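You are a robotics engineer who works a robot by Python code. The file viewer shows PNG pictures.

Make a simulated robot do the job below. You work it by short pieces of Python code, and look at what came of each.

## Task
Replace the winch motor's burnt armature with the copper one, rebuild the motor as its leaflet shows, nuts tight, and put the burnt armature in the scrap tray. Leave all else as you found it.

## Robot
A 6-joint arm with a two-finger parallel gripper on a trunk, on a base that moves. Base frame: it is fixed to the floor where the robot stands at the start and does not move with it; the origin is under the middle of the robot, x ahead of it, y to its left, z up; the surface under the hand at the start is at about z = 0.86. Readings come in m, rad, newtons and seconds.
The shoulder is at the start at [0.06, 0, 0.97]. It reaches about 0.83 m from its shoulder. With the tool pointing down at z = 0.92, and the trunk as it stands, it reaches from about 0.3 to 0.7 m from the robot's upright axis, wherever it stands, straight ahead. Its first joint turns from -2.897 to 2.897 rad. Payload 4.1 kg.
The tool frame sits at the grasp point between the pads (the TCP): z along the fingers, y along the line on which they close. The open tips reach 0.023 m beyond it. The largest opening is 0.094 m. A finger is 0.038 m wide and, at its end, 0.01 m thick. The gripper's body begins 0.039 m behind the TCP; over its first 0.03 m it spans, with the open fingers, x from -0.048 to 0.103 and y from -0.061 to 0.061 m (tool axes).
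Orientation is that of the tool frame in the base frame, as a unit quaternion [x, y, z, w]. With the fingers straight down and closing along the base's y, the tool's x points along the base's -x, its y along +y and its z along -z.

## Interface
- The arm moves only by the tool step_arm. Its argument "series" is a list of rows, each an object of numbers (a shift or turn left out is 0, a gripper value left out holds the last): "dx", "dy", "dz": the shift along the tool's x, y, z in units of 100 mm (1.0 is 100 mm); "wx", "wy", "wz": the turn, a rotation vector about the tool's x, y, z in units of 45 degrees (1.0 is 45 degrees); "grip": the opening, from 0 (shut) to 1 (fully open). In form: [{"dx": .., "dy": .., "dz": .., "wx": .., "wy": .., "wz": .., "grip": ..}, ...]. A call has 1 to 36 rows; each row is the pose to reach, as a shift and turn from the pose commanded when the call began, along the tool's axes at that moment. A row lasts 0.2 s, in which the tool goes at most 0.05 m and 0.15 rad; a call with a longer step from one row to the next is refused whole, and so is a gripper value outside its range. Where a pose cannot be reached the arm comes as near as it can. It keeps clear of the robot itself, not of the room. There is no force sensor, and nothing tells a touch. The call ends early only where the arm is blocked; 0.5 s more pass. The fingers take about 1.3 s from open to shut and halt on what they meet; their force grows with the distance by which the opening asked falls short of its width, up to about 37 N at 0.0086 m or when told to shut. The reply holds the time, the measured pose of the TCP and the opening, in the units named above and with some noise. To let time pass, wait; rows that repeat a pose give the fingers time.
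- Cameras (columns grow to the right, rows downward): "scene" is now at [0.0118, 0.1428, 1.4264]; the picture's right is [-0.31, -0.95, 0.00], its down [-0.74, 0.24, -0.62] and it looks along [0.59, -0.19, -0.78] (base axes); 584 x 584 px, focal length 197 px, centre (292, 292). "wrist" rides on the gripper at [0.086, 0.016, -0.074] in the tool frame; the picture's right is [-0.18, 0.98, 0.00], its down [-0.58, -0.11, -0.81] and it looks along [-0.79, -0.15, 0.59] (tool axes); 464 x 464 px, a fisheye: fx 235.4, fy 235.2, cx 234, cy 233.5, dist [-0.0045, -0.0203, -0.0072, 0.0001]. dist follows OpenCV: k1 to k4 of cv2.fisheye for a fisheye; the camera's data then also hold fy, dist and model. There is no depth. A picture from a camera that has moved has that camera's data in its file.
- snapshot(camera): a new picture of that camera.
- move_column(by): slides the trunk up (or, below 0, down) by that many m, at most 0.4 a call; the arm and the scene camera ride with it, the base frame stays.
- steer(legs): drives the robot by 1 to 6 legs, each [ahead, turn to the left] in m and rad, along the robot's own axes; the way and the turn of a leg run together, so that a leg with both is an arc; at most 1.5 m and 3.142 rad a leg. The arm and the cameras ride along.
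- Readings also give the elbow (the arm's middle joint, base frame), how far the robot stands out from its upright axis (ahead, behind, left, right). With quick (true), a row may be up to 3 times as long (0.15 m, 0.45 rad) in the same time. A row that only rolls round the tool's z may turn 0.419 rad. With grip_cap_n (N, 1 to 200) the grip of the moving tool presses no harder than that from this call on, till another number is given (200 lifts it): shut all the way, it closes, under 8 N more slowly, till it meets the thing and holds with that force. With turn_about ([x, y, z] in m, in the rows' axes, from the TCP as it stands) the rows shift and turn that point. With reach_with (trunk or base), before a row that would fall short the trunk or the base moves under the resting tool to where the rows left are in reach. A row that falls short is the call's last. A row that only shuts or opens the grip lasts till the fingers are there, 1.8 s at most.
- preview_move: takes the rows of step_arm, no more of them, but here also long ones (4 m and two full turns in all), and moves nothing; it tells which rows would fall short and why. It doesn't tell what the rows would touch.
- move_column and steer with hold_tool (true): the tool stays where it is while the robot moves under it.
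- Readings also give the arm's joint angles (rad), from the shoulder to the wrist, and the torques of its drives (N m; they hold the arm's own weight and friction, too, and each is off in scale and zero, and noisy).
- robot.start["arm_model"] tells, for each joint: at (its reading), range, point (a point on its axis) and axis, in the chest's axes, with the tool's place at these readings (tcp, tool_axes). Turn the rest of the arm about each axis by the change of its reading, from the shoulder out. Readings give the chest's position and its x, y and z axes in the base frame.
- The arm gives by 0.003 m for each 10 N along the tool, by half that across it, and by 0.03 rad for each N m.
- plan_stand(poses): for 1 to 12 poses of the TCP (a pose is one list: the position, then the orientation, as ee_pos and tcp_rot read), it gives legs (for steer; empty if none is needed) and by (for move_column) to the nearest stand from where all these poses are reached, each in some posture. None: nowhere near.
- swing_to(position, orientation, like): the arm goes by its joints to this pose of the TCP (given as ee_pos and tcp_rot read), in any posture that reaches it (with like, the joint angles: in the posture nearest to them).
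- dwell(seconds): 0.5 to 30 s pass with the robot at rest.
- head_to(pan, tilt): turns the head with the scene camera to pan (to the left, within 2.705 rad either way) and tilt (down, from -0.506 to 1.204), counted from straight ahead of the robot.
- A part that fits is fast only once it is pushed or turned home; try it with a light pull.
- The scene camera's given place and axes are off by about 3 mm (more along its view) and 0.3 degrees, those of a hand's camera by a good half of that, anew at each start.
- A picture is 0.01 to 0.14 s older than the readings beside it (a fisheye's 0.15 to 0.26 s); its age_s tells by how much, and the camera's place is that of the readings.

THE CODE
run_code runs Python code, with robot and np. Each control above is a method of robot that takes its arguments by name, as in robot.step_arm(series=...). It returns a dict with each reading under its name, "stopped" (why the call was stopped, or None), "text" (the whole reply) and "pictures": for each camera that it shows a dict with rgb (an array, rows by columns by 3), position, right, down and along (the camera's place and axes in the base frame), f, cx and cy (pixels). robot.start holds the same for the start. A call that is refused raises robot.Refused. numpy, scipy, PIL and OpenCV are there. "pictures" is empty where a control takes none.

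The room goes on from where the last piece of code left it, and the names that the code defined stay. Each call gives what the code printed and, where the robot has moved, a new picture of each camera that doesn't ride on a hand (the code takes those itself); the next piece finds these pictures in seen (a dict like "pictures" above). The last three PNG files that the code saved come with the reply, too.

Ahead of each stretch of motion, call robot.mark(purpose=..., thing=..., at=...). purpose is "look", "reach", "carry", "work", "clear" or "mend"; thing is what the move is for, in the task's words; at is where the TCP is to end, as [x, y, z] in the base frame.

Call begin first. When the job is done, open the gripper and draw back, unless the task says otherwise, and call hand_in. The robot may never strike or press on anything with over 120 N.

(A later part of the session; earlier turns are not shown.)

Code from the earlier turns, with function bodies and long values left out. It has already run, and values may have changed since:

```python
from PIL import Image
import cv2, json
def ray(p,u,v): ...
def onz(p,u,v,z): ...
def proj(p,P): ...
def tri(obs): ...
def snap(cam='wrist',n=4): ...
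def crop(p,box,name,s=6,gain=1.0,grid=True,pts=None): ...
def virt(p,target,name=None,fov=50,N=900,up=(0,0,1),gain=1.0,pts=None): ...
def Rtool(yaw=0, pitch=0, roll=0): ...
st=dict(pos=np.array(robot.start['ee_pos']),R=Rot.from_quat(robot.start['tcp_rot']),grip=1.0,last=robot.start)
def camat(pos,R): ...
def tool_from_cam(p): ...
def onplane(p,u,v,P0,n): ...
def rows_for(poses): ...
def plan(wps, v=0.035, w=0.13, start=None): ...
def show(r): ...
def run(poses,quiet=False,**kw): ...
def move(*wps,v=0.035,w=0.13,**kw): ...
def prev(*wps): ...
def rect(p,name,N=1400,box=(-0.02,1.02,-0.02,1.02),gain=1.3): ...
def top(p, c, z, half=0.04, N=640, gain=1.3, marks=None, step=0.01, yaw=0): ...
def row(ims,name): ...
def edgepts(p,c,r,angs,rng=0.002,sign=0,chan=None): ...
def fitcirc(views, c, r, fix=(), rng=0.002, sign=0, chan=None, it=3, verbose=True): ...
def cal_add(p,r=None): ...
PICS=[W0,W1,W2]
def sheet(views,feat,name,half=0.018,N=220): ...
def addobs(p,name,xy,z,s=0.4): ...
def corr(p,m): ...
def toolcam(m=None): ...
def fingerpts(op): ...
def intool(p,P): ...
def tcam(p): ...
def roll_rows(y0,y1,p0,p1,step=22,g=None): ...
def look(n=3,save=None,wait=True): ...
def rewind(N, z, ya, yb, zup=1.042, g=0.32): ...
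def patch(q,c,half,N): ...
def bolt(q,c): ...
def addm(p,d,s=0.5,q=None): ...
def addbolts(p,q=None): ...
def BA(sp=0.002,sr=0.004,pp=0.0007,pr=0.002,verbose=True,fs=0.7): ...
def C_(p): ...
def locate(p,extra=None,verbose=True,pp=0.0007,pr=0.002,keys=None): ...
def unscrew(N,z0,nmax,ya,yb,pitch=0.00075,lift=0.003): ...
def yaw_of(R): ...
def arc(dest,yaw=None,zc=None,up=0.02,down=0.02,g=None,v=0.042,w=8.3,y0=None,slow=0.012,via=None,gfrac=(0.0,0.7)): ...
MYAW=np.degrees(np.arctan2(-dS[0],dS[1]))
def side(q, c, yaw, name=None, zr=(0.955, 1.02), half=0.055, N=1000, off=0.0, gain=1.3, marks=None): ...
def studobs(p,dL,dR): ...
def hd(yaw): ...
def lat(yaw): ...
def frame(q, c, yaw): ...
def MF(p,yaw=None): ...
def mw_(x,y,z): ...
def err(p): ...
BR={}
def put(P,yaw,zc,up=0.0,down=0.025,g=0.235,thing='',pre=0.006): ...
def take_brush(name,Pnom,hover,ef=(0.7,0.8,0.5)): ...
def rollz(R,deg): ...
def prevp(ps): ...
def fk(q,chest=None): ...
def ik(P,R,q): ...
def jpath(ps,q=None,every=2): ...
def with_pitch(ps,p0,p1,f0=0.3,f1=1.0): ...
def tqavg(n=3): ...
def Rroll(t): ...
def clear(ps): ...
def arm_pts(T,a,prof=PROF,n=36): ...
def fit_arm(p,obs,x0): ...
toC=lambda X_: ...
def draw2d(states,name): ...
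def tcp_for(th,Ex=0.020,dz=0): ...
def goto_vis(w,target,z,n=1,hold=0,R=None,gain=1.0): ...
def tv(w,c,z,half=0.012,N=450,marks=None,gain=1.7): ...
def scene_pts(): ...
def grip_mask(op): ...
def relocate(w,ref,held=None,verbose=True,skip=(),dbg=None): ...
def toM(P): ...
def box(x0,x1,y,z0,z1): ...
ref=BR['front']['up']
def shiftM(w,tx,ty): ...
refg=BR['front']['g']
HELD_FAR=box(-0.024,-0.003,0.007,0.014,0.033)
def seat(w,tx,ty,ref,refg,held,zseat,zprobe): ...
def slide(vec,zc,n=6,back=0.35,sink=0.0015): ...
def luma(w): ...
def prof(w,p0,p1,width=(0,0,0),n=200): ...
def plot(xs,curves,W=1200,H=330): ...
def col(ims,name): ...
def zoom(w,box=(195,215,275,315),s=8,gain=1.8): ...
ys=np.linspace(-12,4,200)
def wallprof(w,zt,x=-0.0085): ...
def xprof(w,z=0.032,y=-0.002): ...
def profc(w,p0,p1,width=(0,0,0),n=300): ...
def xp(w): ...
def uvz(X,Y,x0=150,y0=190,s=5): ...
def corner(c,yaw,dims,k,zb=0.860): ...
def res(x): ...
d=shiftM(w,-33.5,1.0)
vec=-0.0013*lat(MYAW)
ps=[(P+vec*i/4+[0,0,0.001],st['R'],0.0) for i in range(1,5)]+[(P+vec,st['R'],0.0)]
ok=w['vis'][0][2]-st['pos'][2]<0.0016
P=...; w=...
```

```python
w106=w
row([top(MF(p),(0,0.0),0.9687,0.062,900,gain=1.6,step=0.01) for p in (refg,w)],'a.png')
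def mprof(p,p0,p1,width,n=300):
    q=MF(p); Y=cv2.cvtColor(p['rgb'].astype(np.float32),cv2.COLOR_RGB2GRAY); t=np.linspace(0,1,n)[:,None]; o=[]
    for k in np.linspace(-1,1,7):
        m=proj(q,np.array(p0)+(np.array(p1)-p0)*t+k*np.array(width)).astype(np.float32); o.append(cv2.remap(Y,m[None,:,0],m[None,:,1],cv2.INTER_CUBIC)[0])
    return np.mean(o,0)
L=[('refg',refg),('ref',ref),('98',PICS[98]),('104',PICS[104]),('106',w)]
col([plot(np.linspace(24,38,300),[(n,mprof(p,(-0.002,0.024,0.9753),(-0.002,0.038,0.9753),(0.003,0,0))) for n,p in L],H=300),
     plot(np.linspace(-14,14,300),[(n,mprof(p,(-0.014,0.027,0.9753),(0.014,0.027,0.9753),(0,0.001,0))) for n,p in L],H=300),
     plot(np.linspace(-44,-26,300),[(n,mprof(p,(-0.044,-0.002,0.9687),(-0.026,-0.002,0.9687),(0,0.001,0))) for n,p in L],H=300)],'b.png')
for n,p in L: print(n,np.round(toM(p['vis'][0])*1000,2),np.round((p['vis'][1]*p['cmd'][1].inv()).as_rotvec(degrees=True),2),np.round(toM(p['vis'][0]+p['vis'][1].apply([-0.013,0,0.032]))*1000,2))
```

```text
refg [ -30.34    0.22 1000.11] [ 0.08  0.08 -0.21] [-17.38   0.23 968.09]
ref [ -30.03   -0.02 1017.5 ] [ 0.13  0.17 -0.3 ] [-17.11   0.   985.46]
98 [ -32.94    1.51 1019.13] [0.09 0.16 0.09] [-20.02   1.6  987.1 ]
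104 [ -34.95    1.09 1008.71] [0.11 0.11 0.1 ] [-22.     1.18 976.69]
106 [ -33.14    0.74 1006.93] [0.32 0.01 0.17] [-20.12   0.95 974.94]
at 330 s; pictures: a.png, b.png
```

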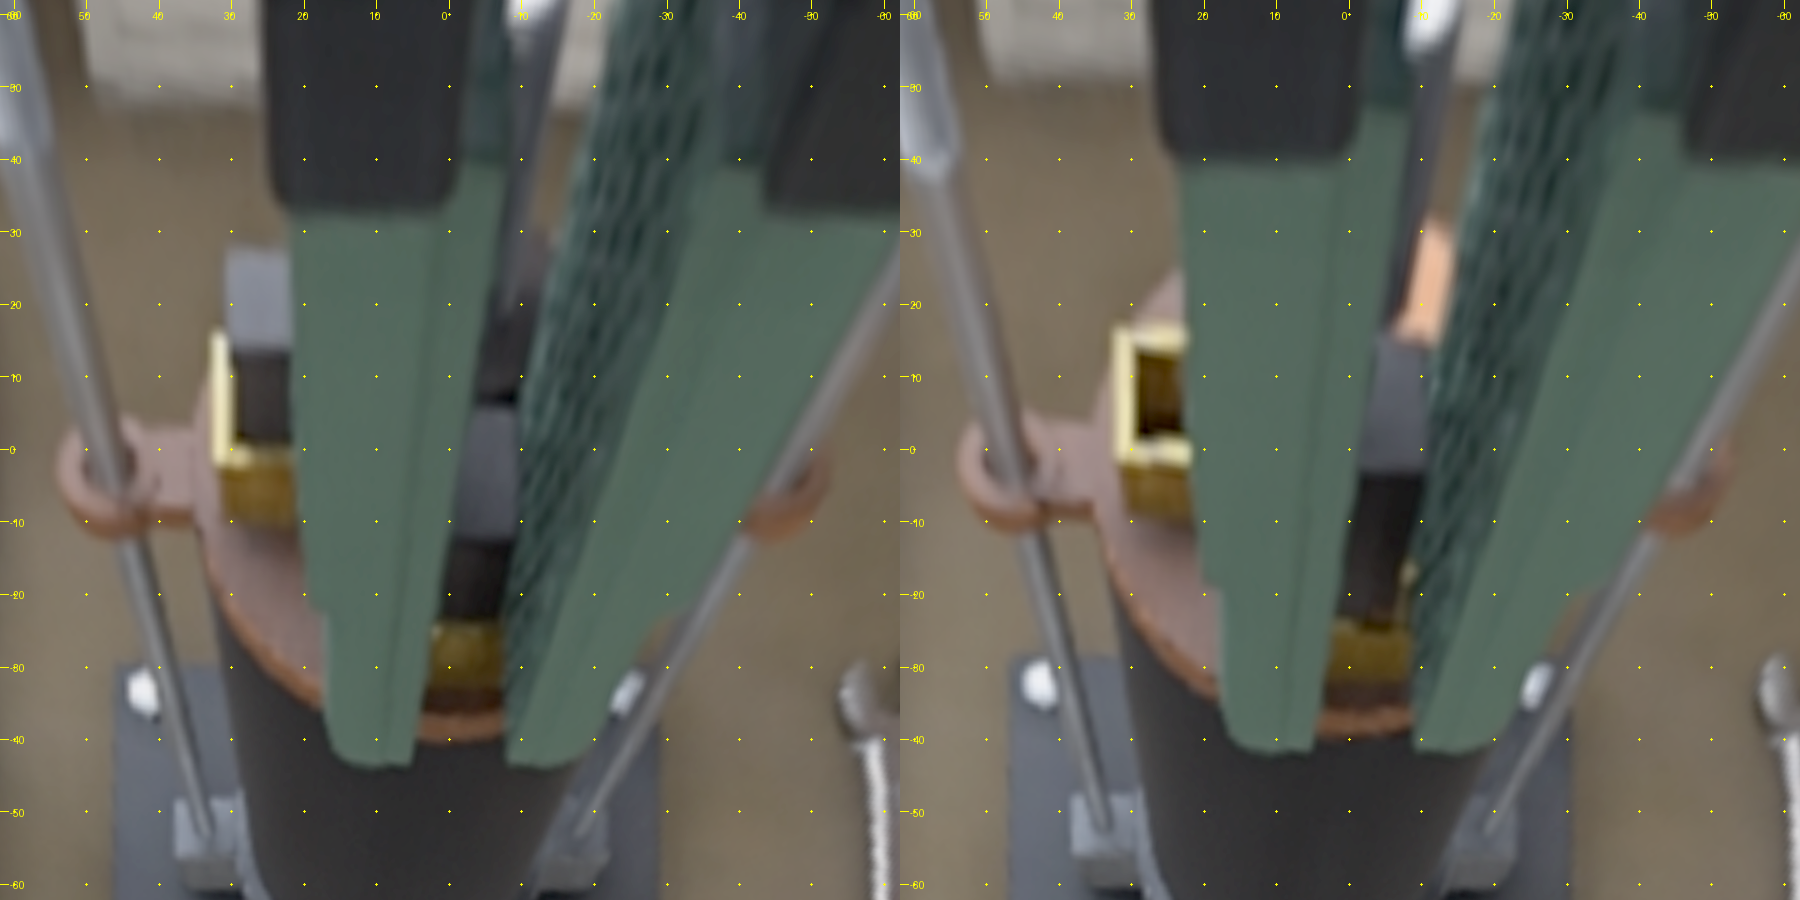

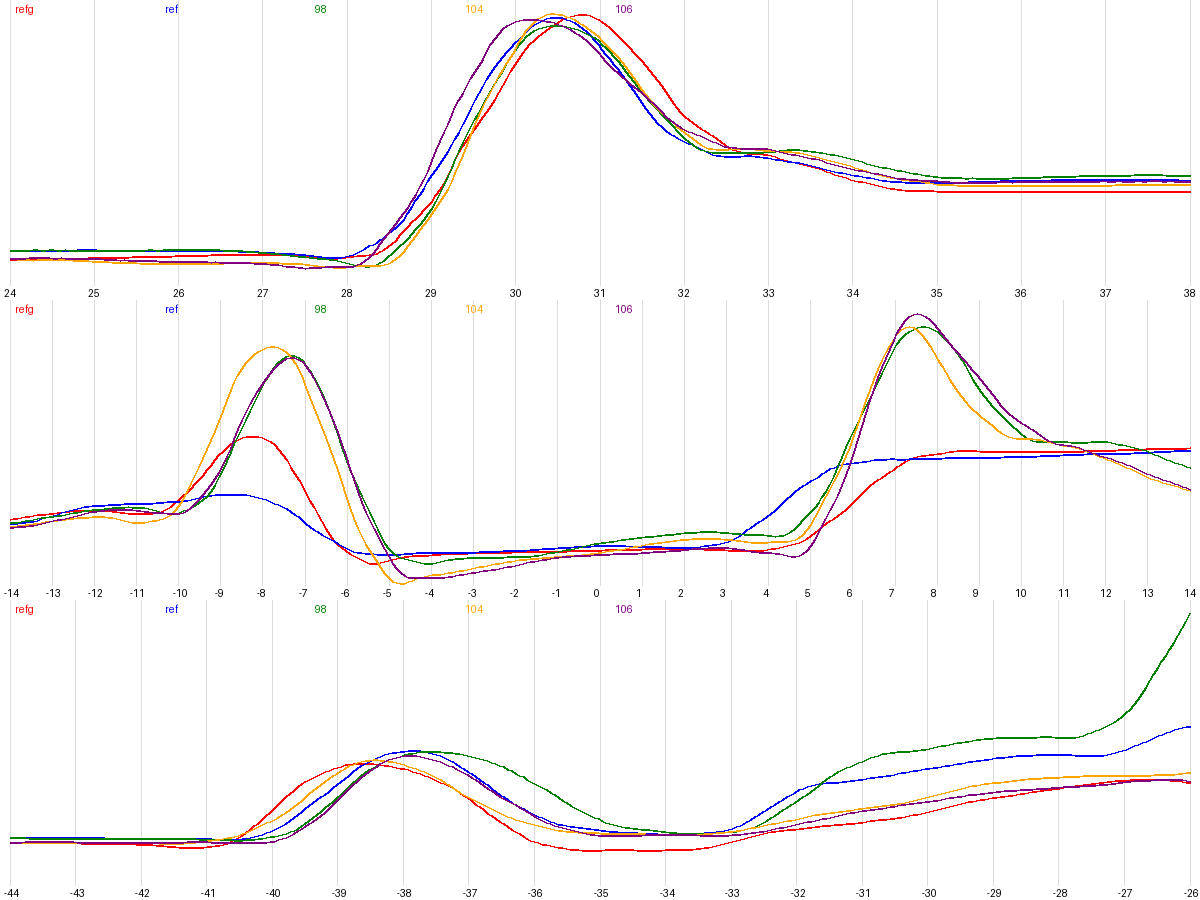

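```python
P=st['pos'].copy(); vec=-0.0009*lat(MYAW)+0.0001*hd(MYAW)
robot.mark(purpose='mend',thing='front brush',at=(P+vec-[0,0,0.004]).tolist())
r=move(dict(p=[P[0],P[1],1.0075],n=1),dict(p=[*(P+vec)[:2],1.0083],n=2),quiet=True)
w=look(6); locate(w,verbose=False); relocate(w,ref,HELD_FAR); show(st['last'])
def tipM(p,v=(-0.013,0,0.032)): return np.round(toM(p['vis'][0]+p['vis'][1].apply(v))*1000,2)
print(tipM(w))
L=[('refg',refg),('100',PICS[100]),('106',w106),('now',w)]
col([plot(np.linspace(24,38,300),[(n,mprof(p,(-0.002,0.024,0.9753),(-0.002,0.038,0.9753),(0.003,0,0))) for n,p in L],H=300),
     plot(np.linspace(-14,14,300),[(n,mprof(p,(-0.014,0.027,0.9753),(0.014,0.027,0.9753),(0,0.001,0))) for n,p in L],H=300),
     plot(np.linspace(-44,-26,300),[(n,mprof(p,(-0.044,-0.002,0.9687),(-0.026,-0.002,0.9687),(0,0.001,0))) for n,p in L],H=300)],'b.png')
row([zoom(w),zoom(PICS[99])],'a.png')
```

```text
matched 15 med res 0.32 pos(motor) [ -32.63   -0.88 1008.3 ] vis-cmd [ 1.4 -0.8 -0. ] [0.05 0.16 0.09]
   plate features [('earL', [-0.3, -0.7])]
t 331.9 pos [0.466, 0.0709, 1.0083] err [2.2 0.  0. ] rerr [-0.12  0.11  0.01] open 0.0106 stop None
   q [-0.173, 0.157, 0.0, 1.782, -0.002, 1.204, 0.016] tq [0.05, -12.8, 0.87, -6.68, 0.07, 0.11, 0.03]
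[-19.71  -0.82 976.26]
at 332 s; pictures: scene, b.png, a.png
```

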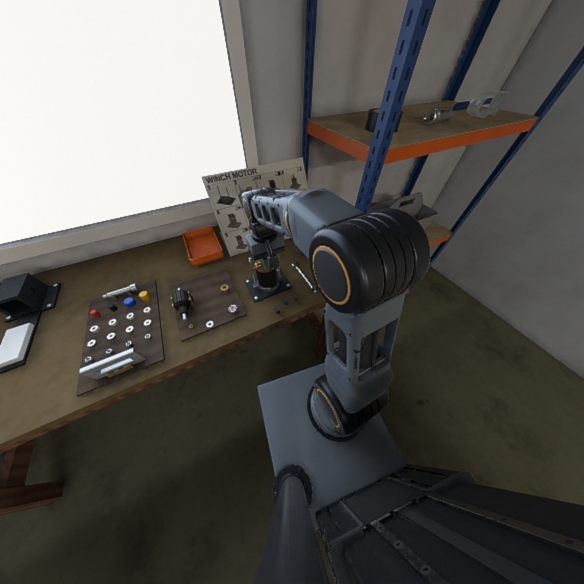

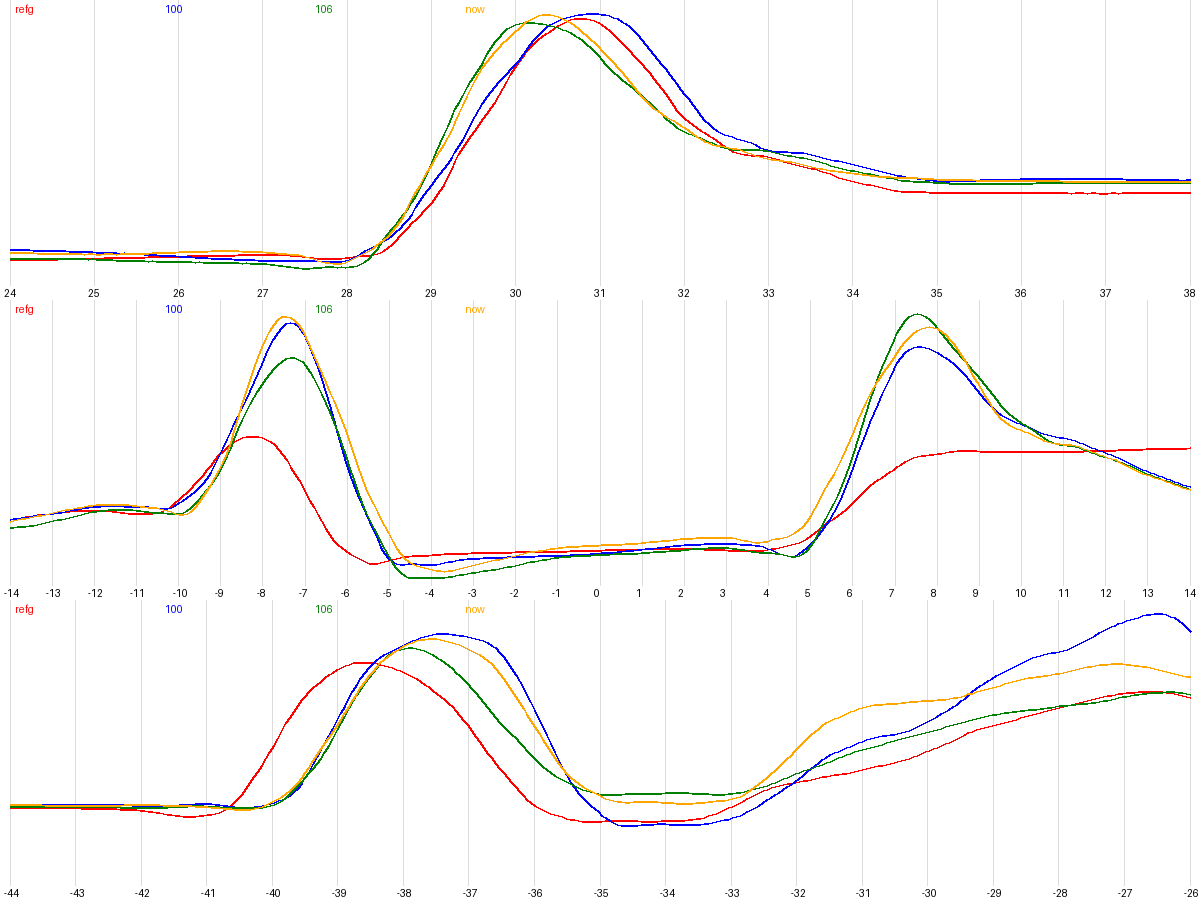

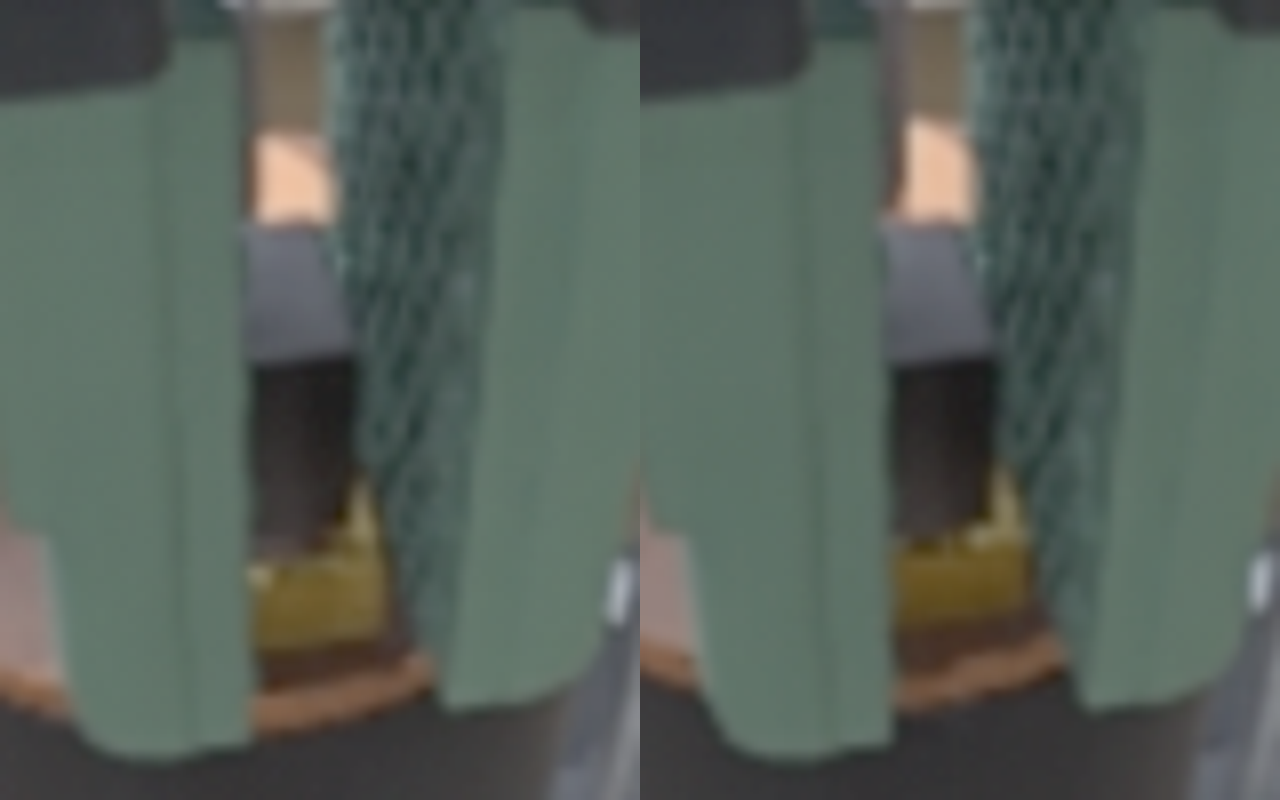

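```python
w107=w
def cornerprof(p):
    X=-(toM(p['vis'][0])[0]*-1-0.0308); z=p['vis'][0][2]-0.972
    c=profc(p,(X,-0.014,z),(X,0.0,z),(0,0,0.0012)); return c
L=[('90',PICS[90]),('91',PICS[91]),('98',PICS[98]),('99',PICS[99]),('107',w107)]
yy=np.linspace(-14,0,300)
col([plot(yy,[(n,np.clip(cornerprof(p)[:,1],0,None)) for n,p in L],H=350),plot(yy,[(n,np.clip(cornerprof(p)[:,1]-cornerprof(p)[:,2],0,None)) for n,p in L],H=350)],'b.png')
for n,p in L: print(n,tipM(p))
row([tv(p,(-0.003,-0.003),p['vis'][0][2]-0.9753,0.01,450,gain=2.2) for n,p in L[2:]]+[tv(PICS[91],(-0.003,-0.003),PICS[91]['vis'][0][2]-0.9753,0.01,450,gain=2.2)],'a.png')
```

```text
90 [-17.69  -0.24 985.86]
91 [-17.     0.86 977.1 ]
98 [-20.02   1.6  987.1 ]
99 [-22.14   0.26 976.44]
107 [-19.71  -0.82 976.26]
at 332 s; pictures: b.png, a.png
```

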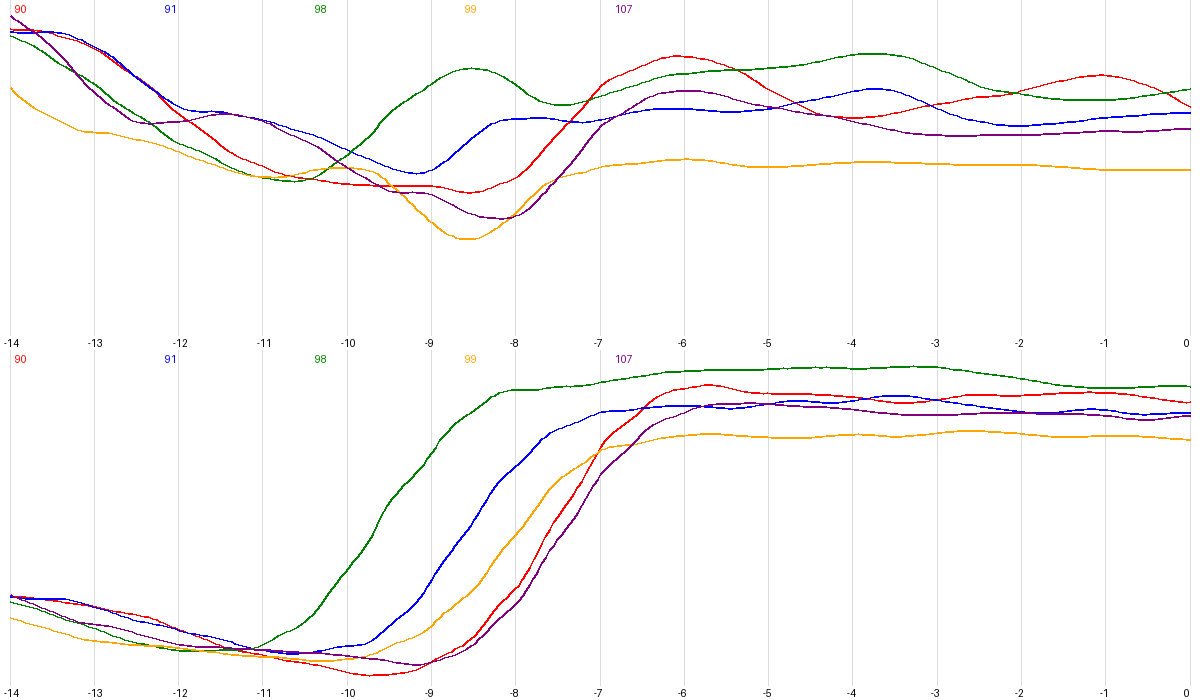

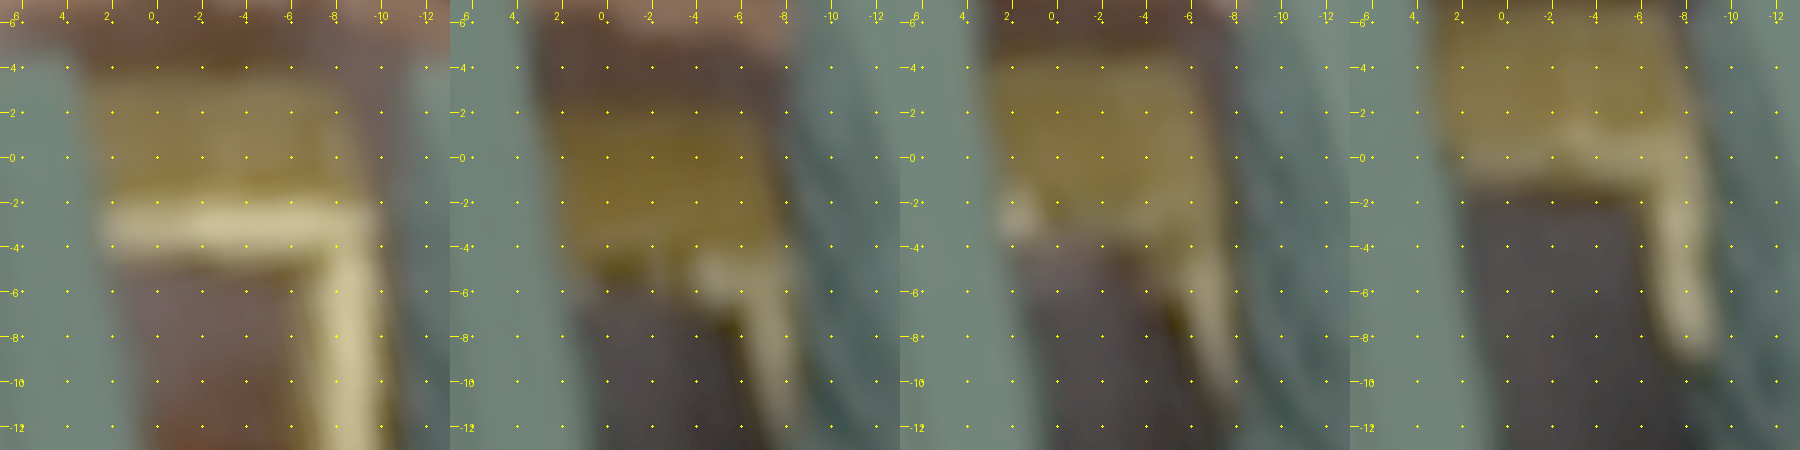

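```python
def cornerY(p,rout=0.0308):
    X=toM(p['vis'][0])[0]+rout; z=p['vis'][0][2]-0.972
    c=profc(p,(X,-0.014,z),(X,0.0,z),(0,0,0.0012)); g=c[:,1]-c[:,2]; yy=np.linspace(-14,0,300)
    hi=np.median(g[(yy>-5.5)&(yy<-2)]); lo=g[yy<-8].min(); i=np.where((g<(hi+lo)/2)&(yy<-5))[0][-1]; return yy[i]
P=st['pos']+0.00105*lat(MYAW)-0.0005*hd(MYAW)
robot.mark(purpose='carry',thing='front brush',at=[P[0],P[1],1.0])
r=move(dict(p=P,n=1),quiet=True)
w=look(6); locate(w,verbose=False); relocate(w,ref,HELD_FAR); cy_=cornerY(w); print(tipM(w),cy_)
if -8.75<cy_<-8.05:
    r=move(dict(p=[P[0],P[1],1.004],v=0.0015),quiet=True)
    w=look(6); locate(w,verbose=False); relocate(w,ref,HELD_FAR); show(st['last']); print(tipM(w),cornerY(w))
    ok=w['vis'][0][2]-st['pos'][2]<0.0016; print(ok)
    if ok:
        r=move(dict(p=[P[0],P[1],0.9997],v=0.002),quiet=True)
        w=look(6); locate(w,verbose=False); relocate(w,refg,HELD_FAR); show(st['last'])
row([zoom(w),zoom(refg)],'a.png')
```

```text
matched 15 med res 0.27 pos(motor) [ -33.1     0.41 1008.21] vis-cmd [ 1.3 -0.5 -0.1] [0.09 0.16 0.1 ]
   plate features [('earL', [-0.2, -0.4])]
[-20.18   0.5  976.17] -8.521739130434783
matched 14 med res 0.32 pos(motor) [ -33.35    0.79 1004.51] vis-cmd [ 1.  -0.2  0.5] [0.06 0.18 0.09]
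   plate features [('earL', [-0.4, -0.3])]
t 334.2 pos [0.4645, 0.0716, 1.0045] err [ 1.3 -0.2  0.5] rerr [-0.12  0.11  0.01] open 0.0106 stop None
   q [-0.176, 0.157, 0.0, 1.792, -0.002, 1.194, 0.019] tq [-0.02, -12.75, 0.89, -6.77, 0.06, 0.13, 0.02]
[-20.44   0.86 972.47] -7.91304347826087
True
matched 14 med res 0.38 pos(motor) [ -34.37    0.79 1000.08] vis-cmd [ 0.  -0.4  0.4] [0.04 0.16 0.19]
   plate features [('earL', [0.0, 0.2])]
t 335.6 pos [0.4626, 0.072, 1.0001] err [-0.6  0.2  0.4] rerr [-0.12  0.11  0.01] open 0.0106 stop None
   q [-0.176, 0.157, 0.0, 1.806, -0.002, 1.18, 0.019] tq [0.04, -12.62, 0.98, -6.8, 0.07, 0.13, 0.02]
at 336 s; pictures: scene, a.png
```

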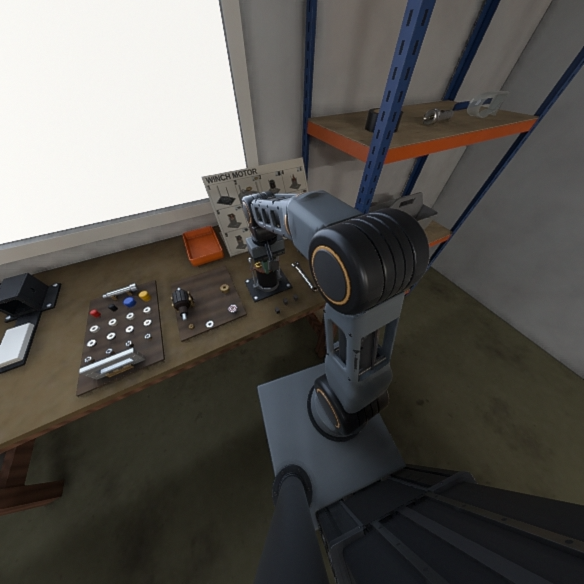

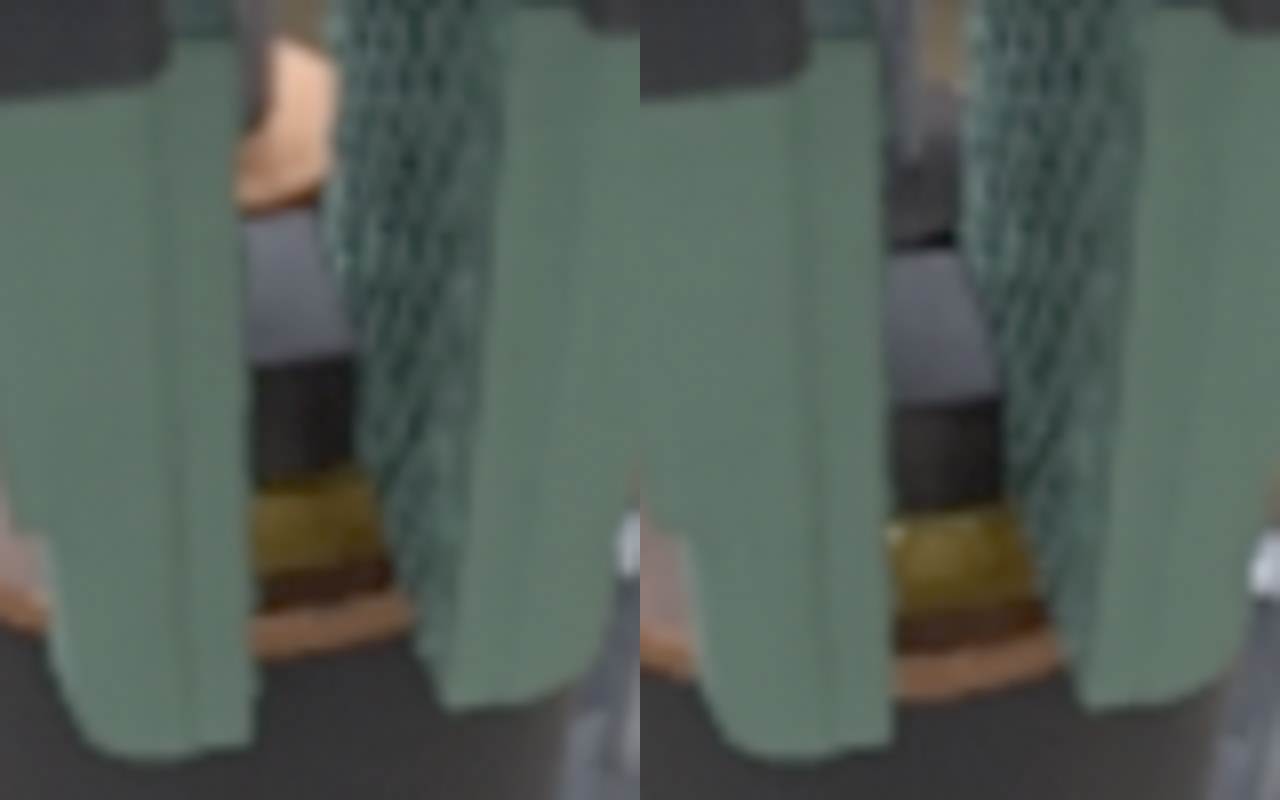

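```python
P=st['pos'].copy()
robot.mark(purpose='work',thing='front brush',at=[P[0],P[1],0.9985])
r=move(dict(p=[P[0],P[1],0.998],n=1,hold=1))
robot.mark(purpose='clear',thing='front brush',at=[P[0],P[1],1.03])
r=run([(st['pos']+[0,0,0.002],st['R'],0.20)],quiet=True)
r=move(dict(p=[P[0],P[1],1.012],n=2,g=0.20),dict(p=[P[0]-0.008,P[1]-0.001,1.03],n=1,g=0.235))
w=look(6,save='a.png'); locate(w,verbose=False); relocate(w,ref)
row([zoom(BR['back'][k],(185,200,285,320),s=6) for k in ('hover','g','up')],'b.png')
for k in ('hover','g','up'):
    p=BR['back'][k]; print(k,np.round(toM(p['cmd'][0])*1000,2),np.round(toM(p['vis'][0])*1000,2) if 'vis' in p else None,p['open'])
```

```text
t 336.1 pos [0.4629, 0.0718, 0.9987] err [-0.3 -0.   0.7] rerr [-0.11 -0.01  0.01] open 0.0106 stop None
   q [-0.176, 0.159, 0.0, 1.808, -0.002, 1.175, 0.019] tq [0.04, -11.84, 0.94, -5.61, 0.08, 0.22, 0.02]
t 338.0 pos [0.4564, 0.0707, 1.0309] err [ 1.2 -0.1  0.9] rerr [-0.11 -0.01  0.01] open 0.0215 stop None
   q [-0.175, 0.11, 0.0, 1.772, -0.002, 1.26, 0.017] tq [-0.04, -11.33, 0.98, -6.94, 0.08, 0.11, 0.03]
matched 14 med res 0.34 pos(motor) [ -41.15    0.5  1030.98] vis-cmd [ 1.4 -0.7  1. ] [0.02 0.14 0.08]
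   plate features []
hover [  30.5   -0.  1034. ] [  31.96   -0.14 1033.4 ] 0.0215
g [  29.98    0.39 1000.3 ] [  30.57   -0.27 1000.37] 0.0108
up [  29.98    0.39 1018.3 ] [  30.83    0.1  1017.32] 0.0108
at 339 s; pictures: scene, a.png, b.png
```

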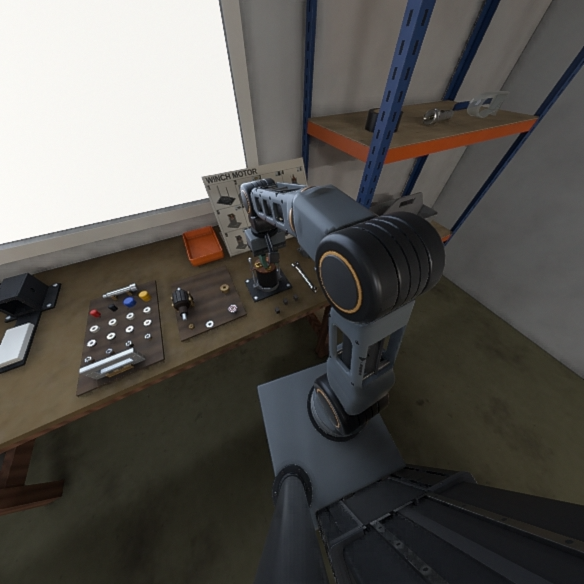

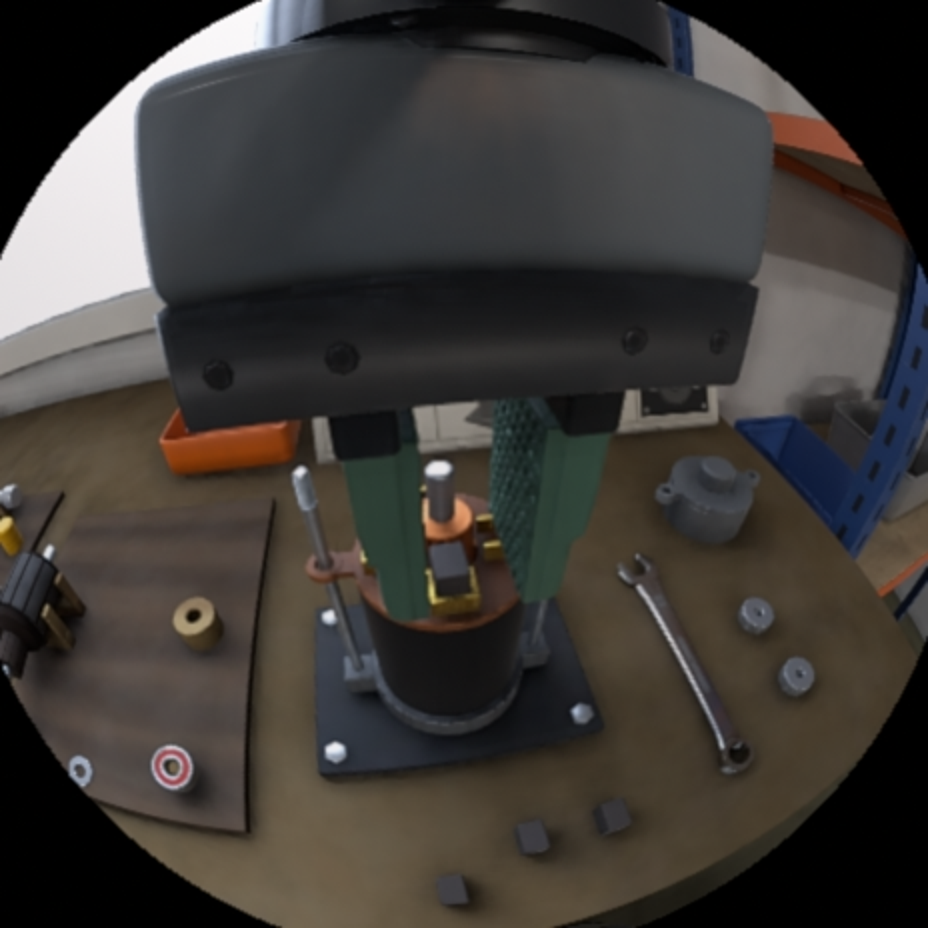

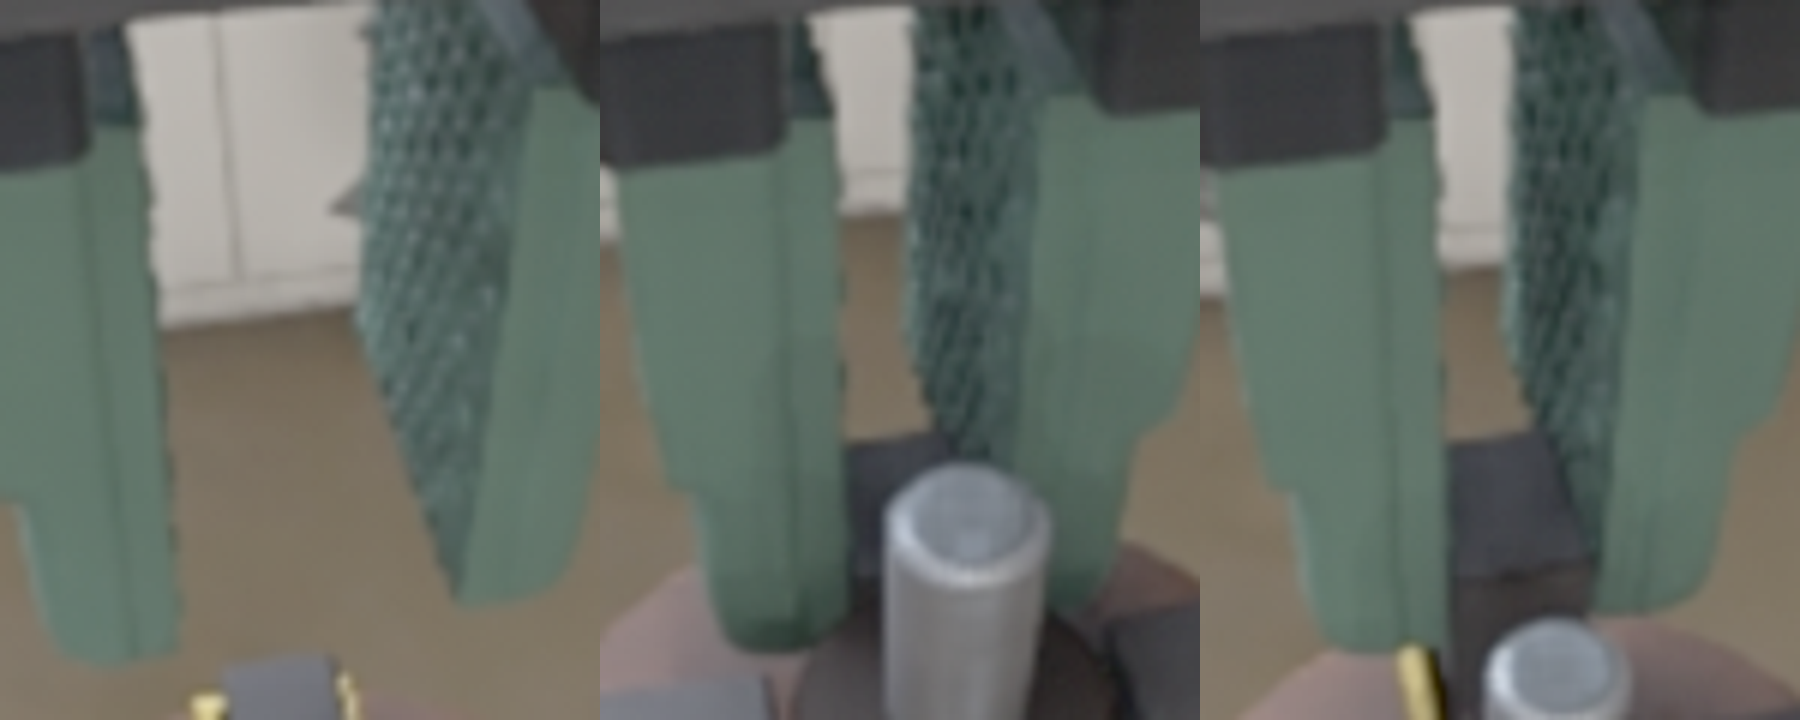

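```python
WF_done=w
Pb=mw_(-0.1128,0.0212,0.8915)
robot.mark(purpose='reach',thing='back brush',at=Pb.tolist())
r=run(arc(Pb+[0,0,0.016],yaw=MYAW,up=0,down=0.012,g=0.225))
w=look(6,save='a.png')
Image.fromarray(np.clip(255*(w['rgb'][::-1,::-1]/255.)**(1/1.6),0,255).astype(np.uint8)).crop((150,190,400,400)).resize((1250,1050),Image.BICUBIC).save('a.png')
row([top(MF(WF_done),(0,0.0),0.9753,0.04,800,gain=1.6,step=0.005),tv(w,(0.012,0),w['rd']['ee_pos'][2]-0.877,0.016,800)],'b.png')
```

```text
t 340.2 pos [0.3836, 0.0787, 0.9083] err [ 1.1 -0.7  0.8] rerr [-0.11 -0.01  0.01] open 0.0215 stop None
   q [-0.237, 0.061, 0.0, 2.227, -0.002, 0.853, 0.082] tq [-0.1, -10.39, 1.03, -5.44, 0.08, 0.03, 0.03]
at 341 s; pictures: scene, a.png, b.png
```

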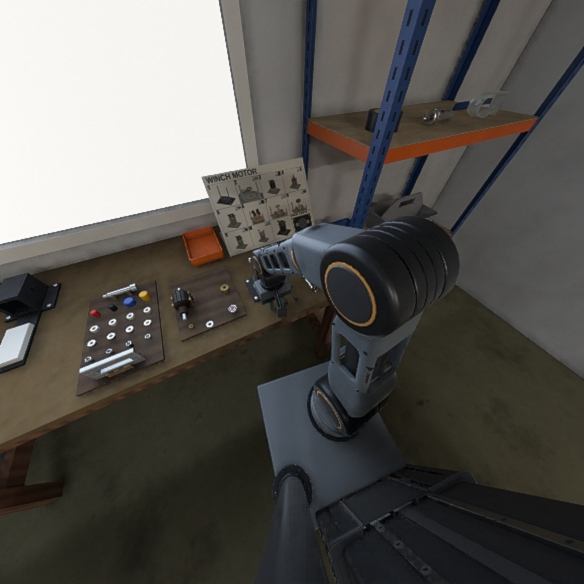

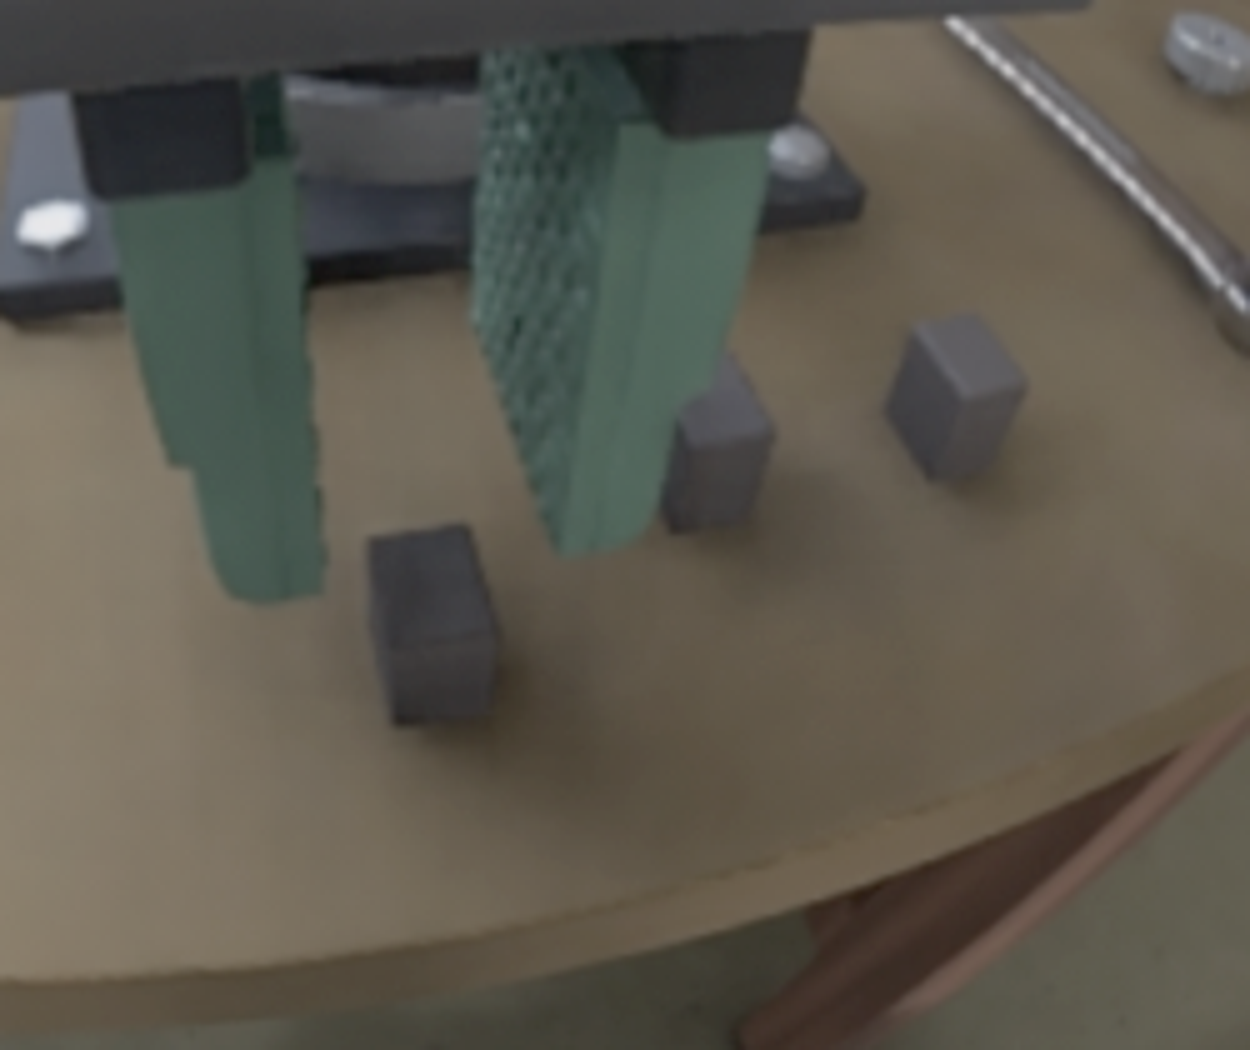

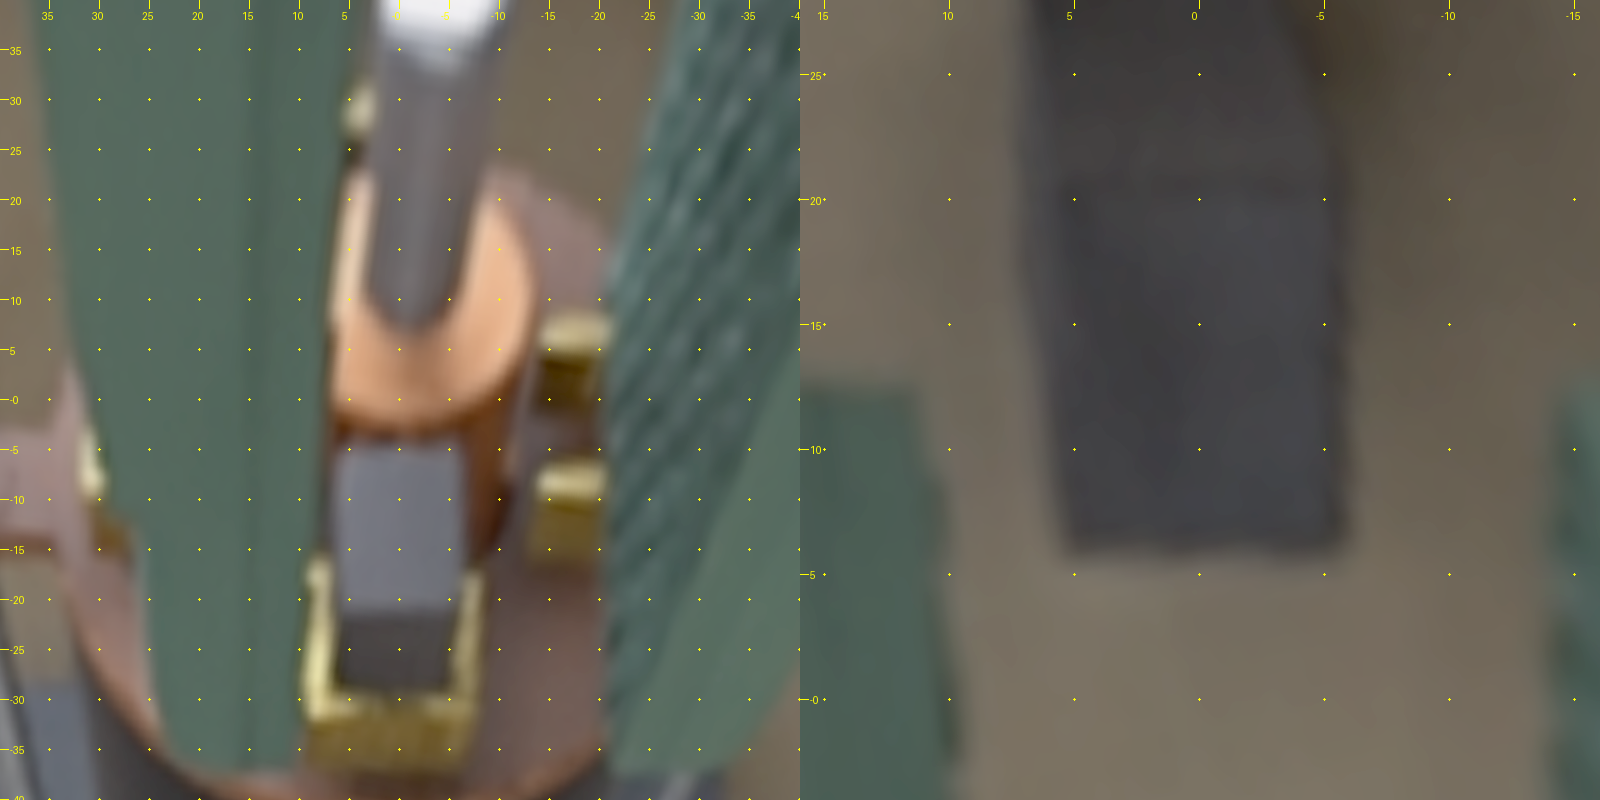

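```python
Pb=st['pos']-[0,0,0.016]
r=move(dict(p=Pb,n=2,hold=1),quiet=True)
r=run([(st['pos'],st['R'],0.0)])
wg=look(6)
Ph=mw_(0.0327,0.0006,1.019)
robot.mark(purpose='carry',thing='back brush',at=[Ph[0],Ph[1],1.0])
ps=arc(mw_(-0.075,0.013,1.03),up=0.03,down=0,zc=1.03)
# one flowing path: up, over the shaft, down behind it
pts=np.array([st['pos'],st['pos']+[0,0,0.03],mw_(-0.105,0.019,0.98),mw_(-0.085,0.015,1.03),mw_(-0.05,0.009,1.052),mw_(0.0,0.003,1.054),mw_(0.027,0.001,1.052),mw_(0.0327,0.0006,1.042),Ph])
def path(pts,v=0.04,y0=None,y1=None,g=0.0,yf=(0,1),first=0.012,last=0.012):
    from scipy.interpolate import PchipInterpolator
    s=np.r_[0,np.cumsum(np.linalg.norm(np.diff(pts,axis=0),axis=1))]; f=PchipInterpolator(s,pts)
    y0=st['yaw'] if y0 is None else y0; y1=y0 if y1 is None else y1
    L=s[-1]; a,b=yf[0]*L,yf[1]*L; vy=8.0*(b-a)/max(abs(y1-y0),1e-6)
    ss=[]; x=0
    while x<L-1e-9:
        step=min(v,first+0.8*x,max(last,0.5*(L-x)))
        if x+step>a and x<b: step=min(step,max(vy,a-x+vy if x<a else 0))
        x=min(L,x+step); ss.append(x)
    if len(ss)>1 and ss[-1]-ss[-2]<0.003: ss[-2]=(ss[-3]+ss[-1])/2
    g0=st['grip']; st['yaw']=y1
    return [(f(x),Rtool(y0+(y1-y0)*np.clip((x-a)/(b-a),0,1)),g0+(g-g0)*min(1,x/(0.7*L))) for x in ss]
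ps=path(pts); print(len(ps)); r=run(ps)
w=look(6,save='a.png'); locate(w,verbose=False)
HELD_NEAR=box(0.003,0.024,0.007,0.013,0.033)
ref=BR['back']['up']; refg=BR['back']['g']
relocate(w,ref,HELD_NEAR); print(tipM(w,(0.013,0,0.032)),tipM(ref,(0.013,0,0.032)),tipM(refg,(0.013,0,0.032)))
row([zoom(p,(185,240,285,360),s=6) for p in (wg,w,ref)],'b.png')
```

```text
t 342.3 pos [0.3828, 0.0795, 0.8922] err [0.3 0.1 0.7] rerr [-0.11 -0.01  0.01] open 0.0109 stop None
   q [-0.243, 0.096, 0.0, 2.243, -0.002, 0.801, 0.087] tq [0.03, -10.47, 0.98, -5.4, 0.1, 0.12, 0.03]
11
t 345.5 pos [0.5305, 0.0813, 1.0173] err [ 1.  -0.4 -1.7] rerr [-0.11 -0.01  0.01] open 0.0109 stop None
   q [-0.173, 0.358, 0.0, 1.484, -0.002, 1.3, 0.016] tq [-0.24, -15.33, 1.0, -7.19, 0.12, 0.22, 0.05]
matched 19 med res 0.57 pos(motor) [  33.54    0.37 1017.68] vis-cmd [ 0.9 -0.1 -1.3] [ 0.07 -0.05  0.19]
   plate features [('earR', [-0.3, 0.2]), ('h1130', [-0.1, 0.7]), ('h2130', [0.1, 1.6]), ('h2-130', [-0.5, 0.6])]
[ 20.58   0.37 985.67] [ 17.78   0.2  985.34] [ 17.57  -0.15 968.37]
at 346 s; pictures: scene, a.png, b.png
```

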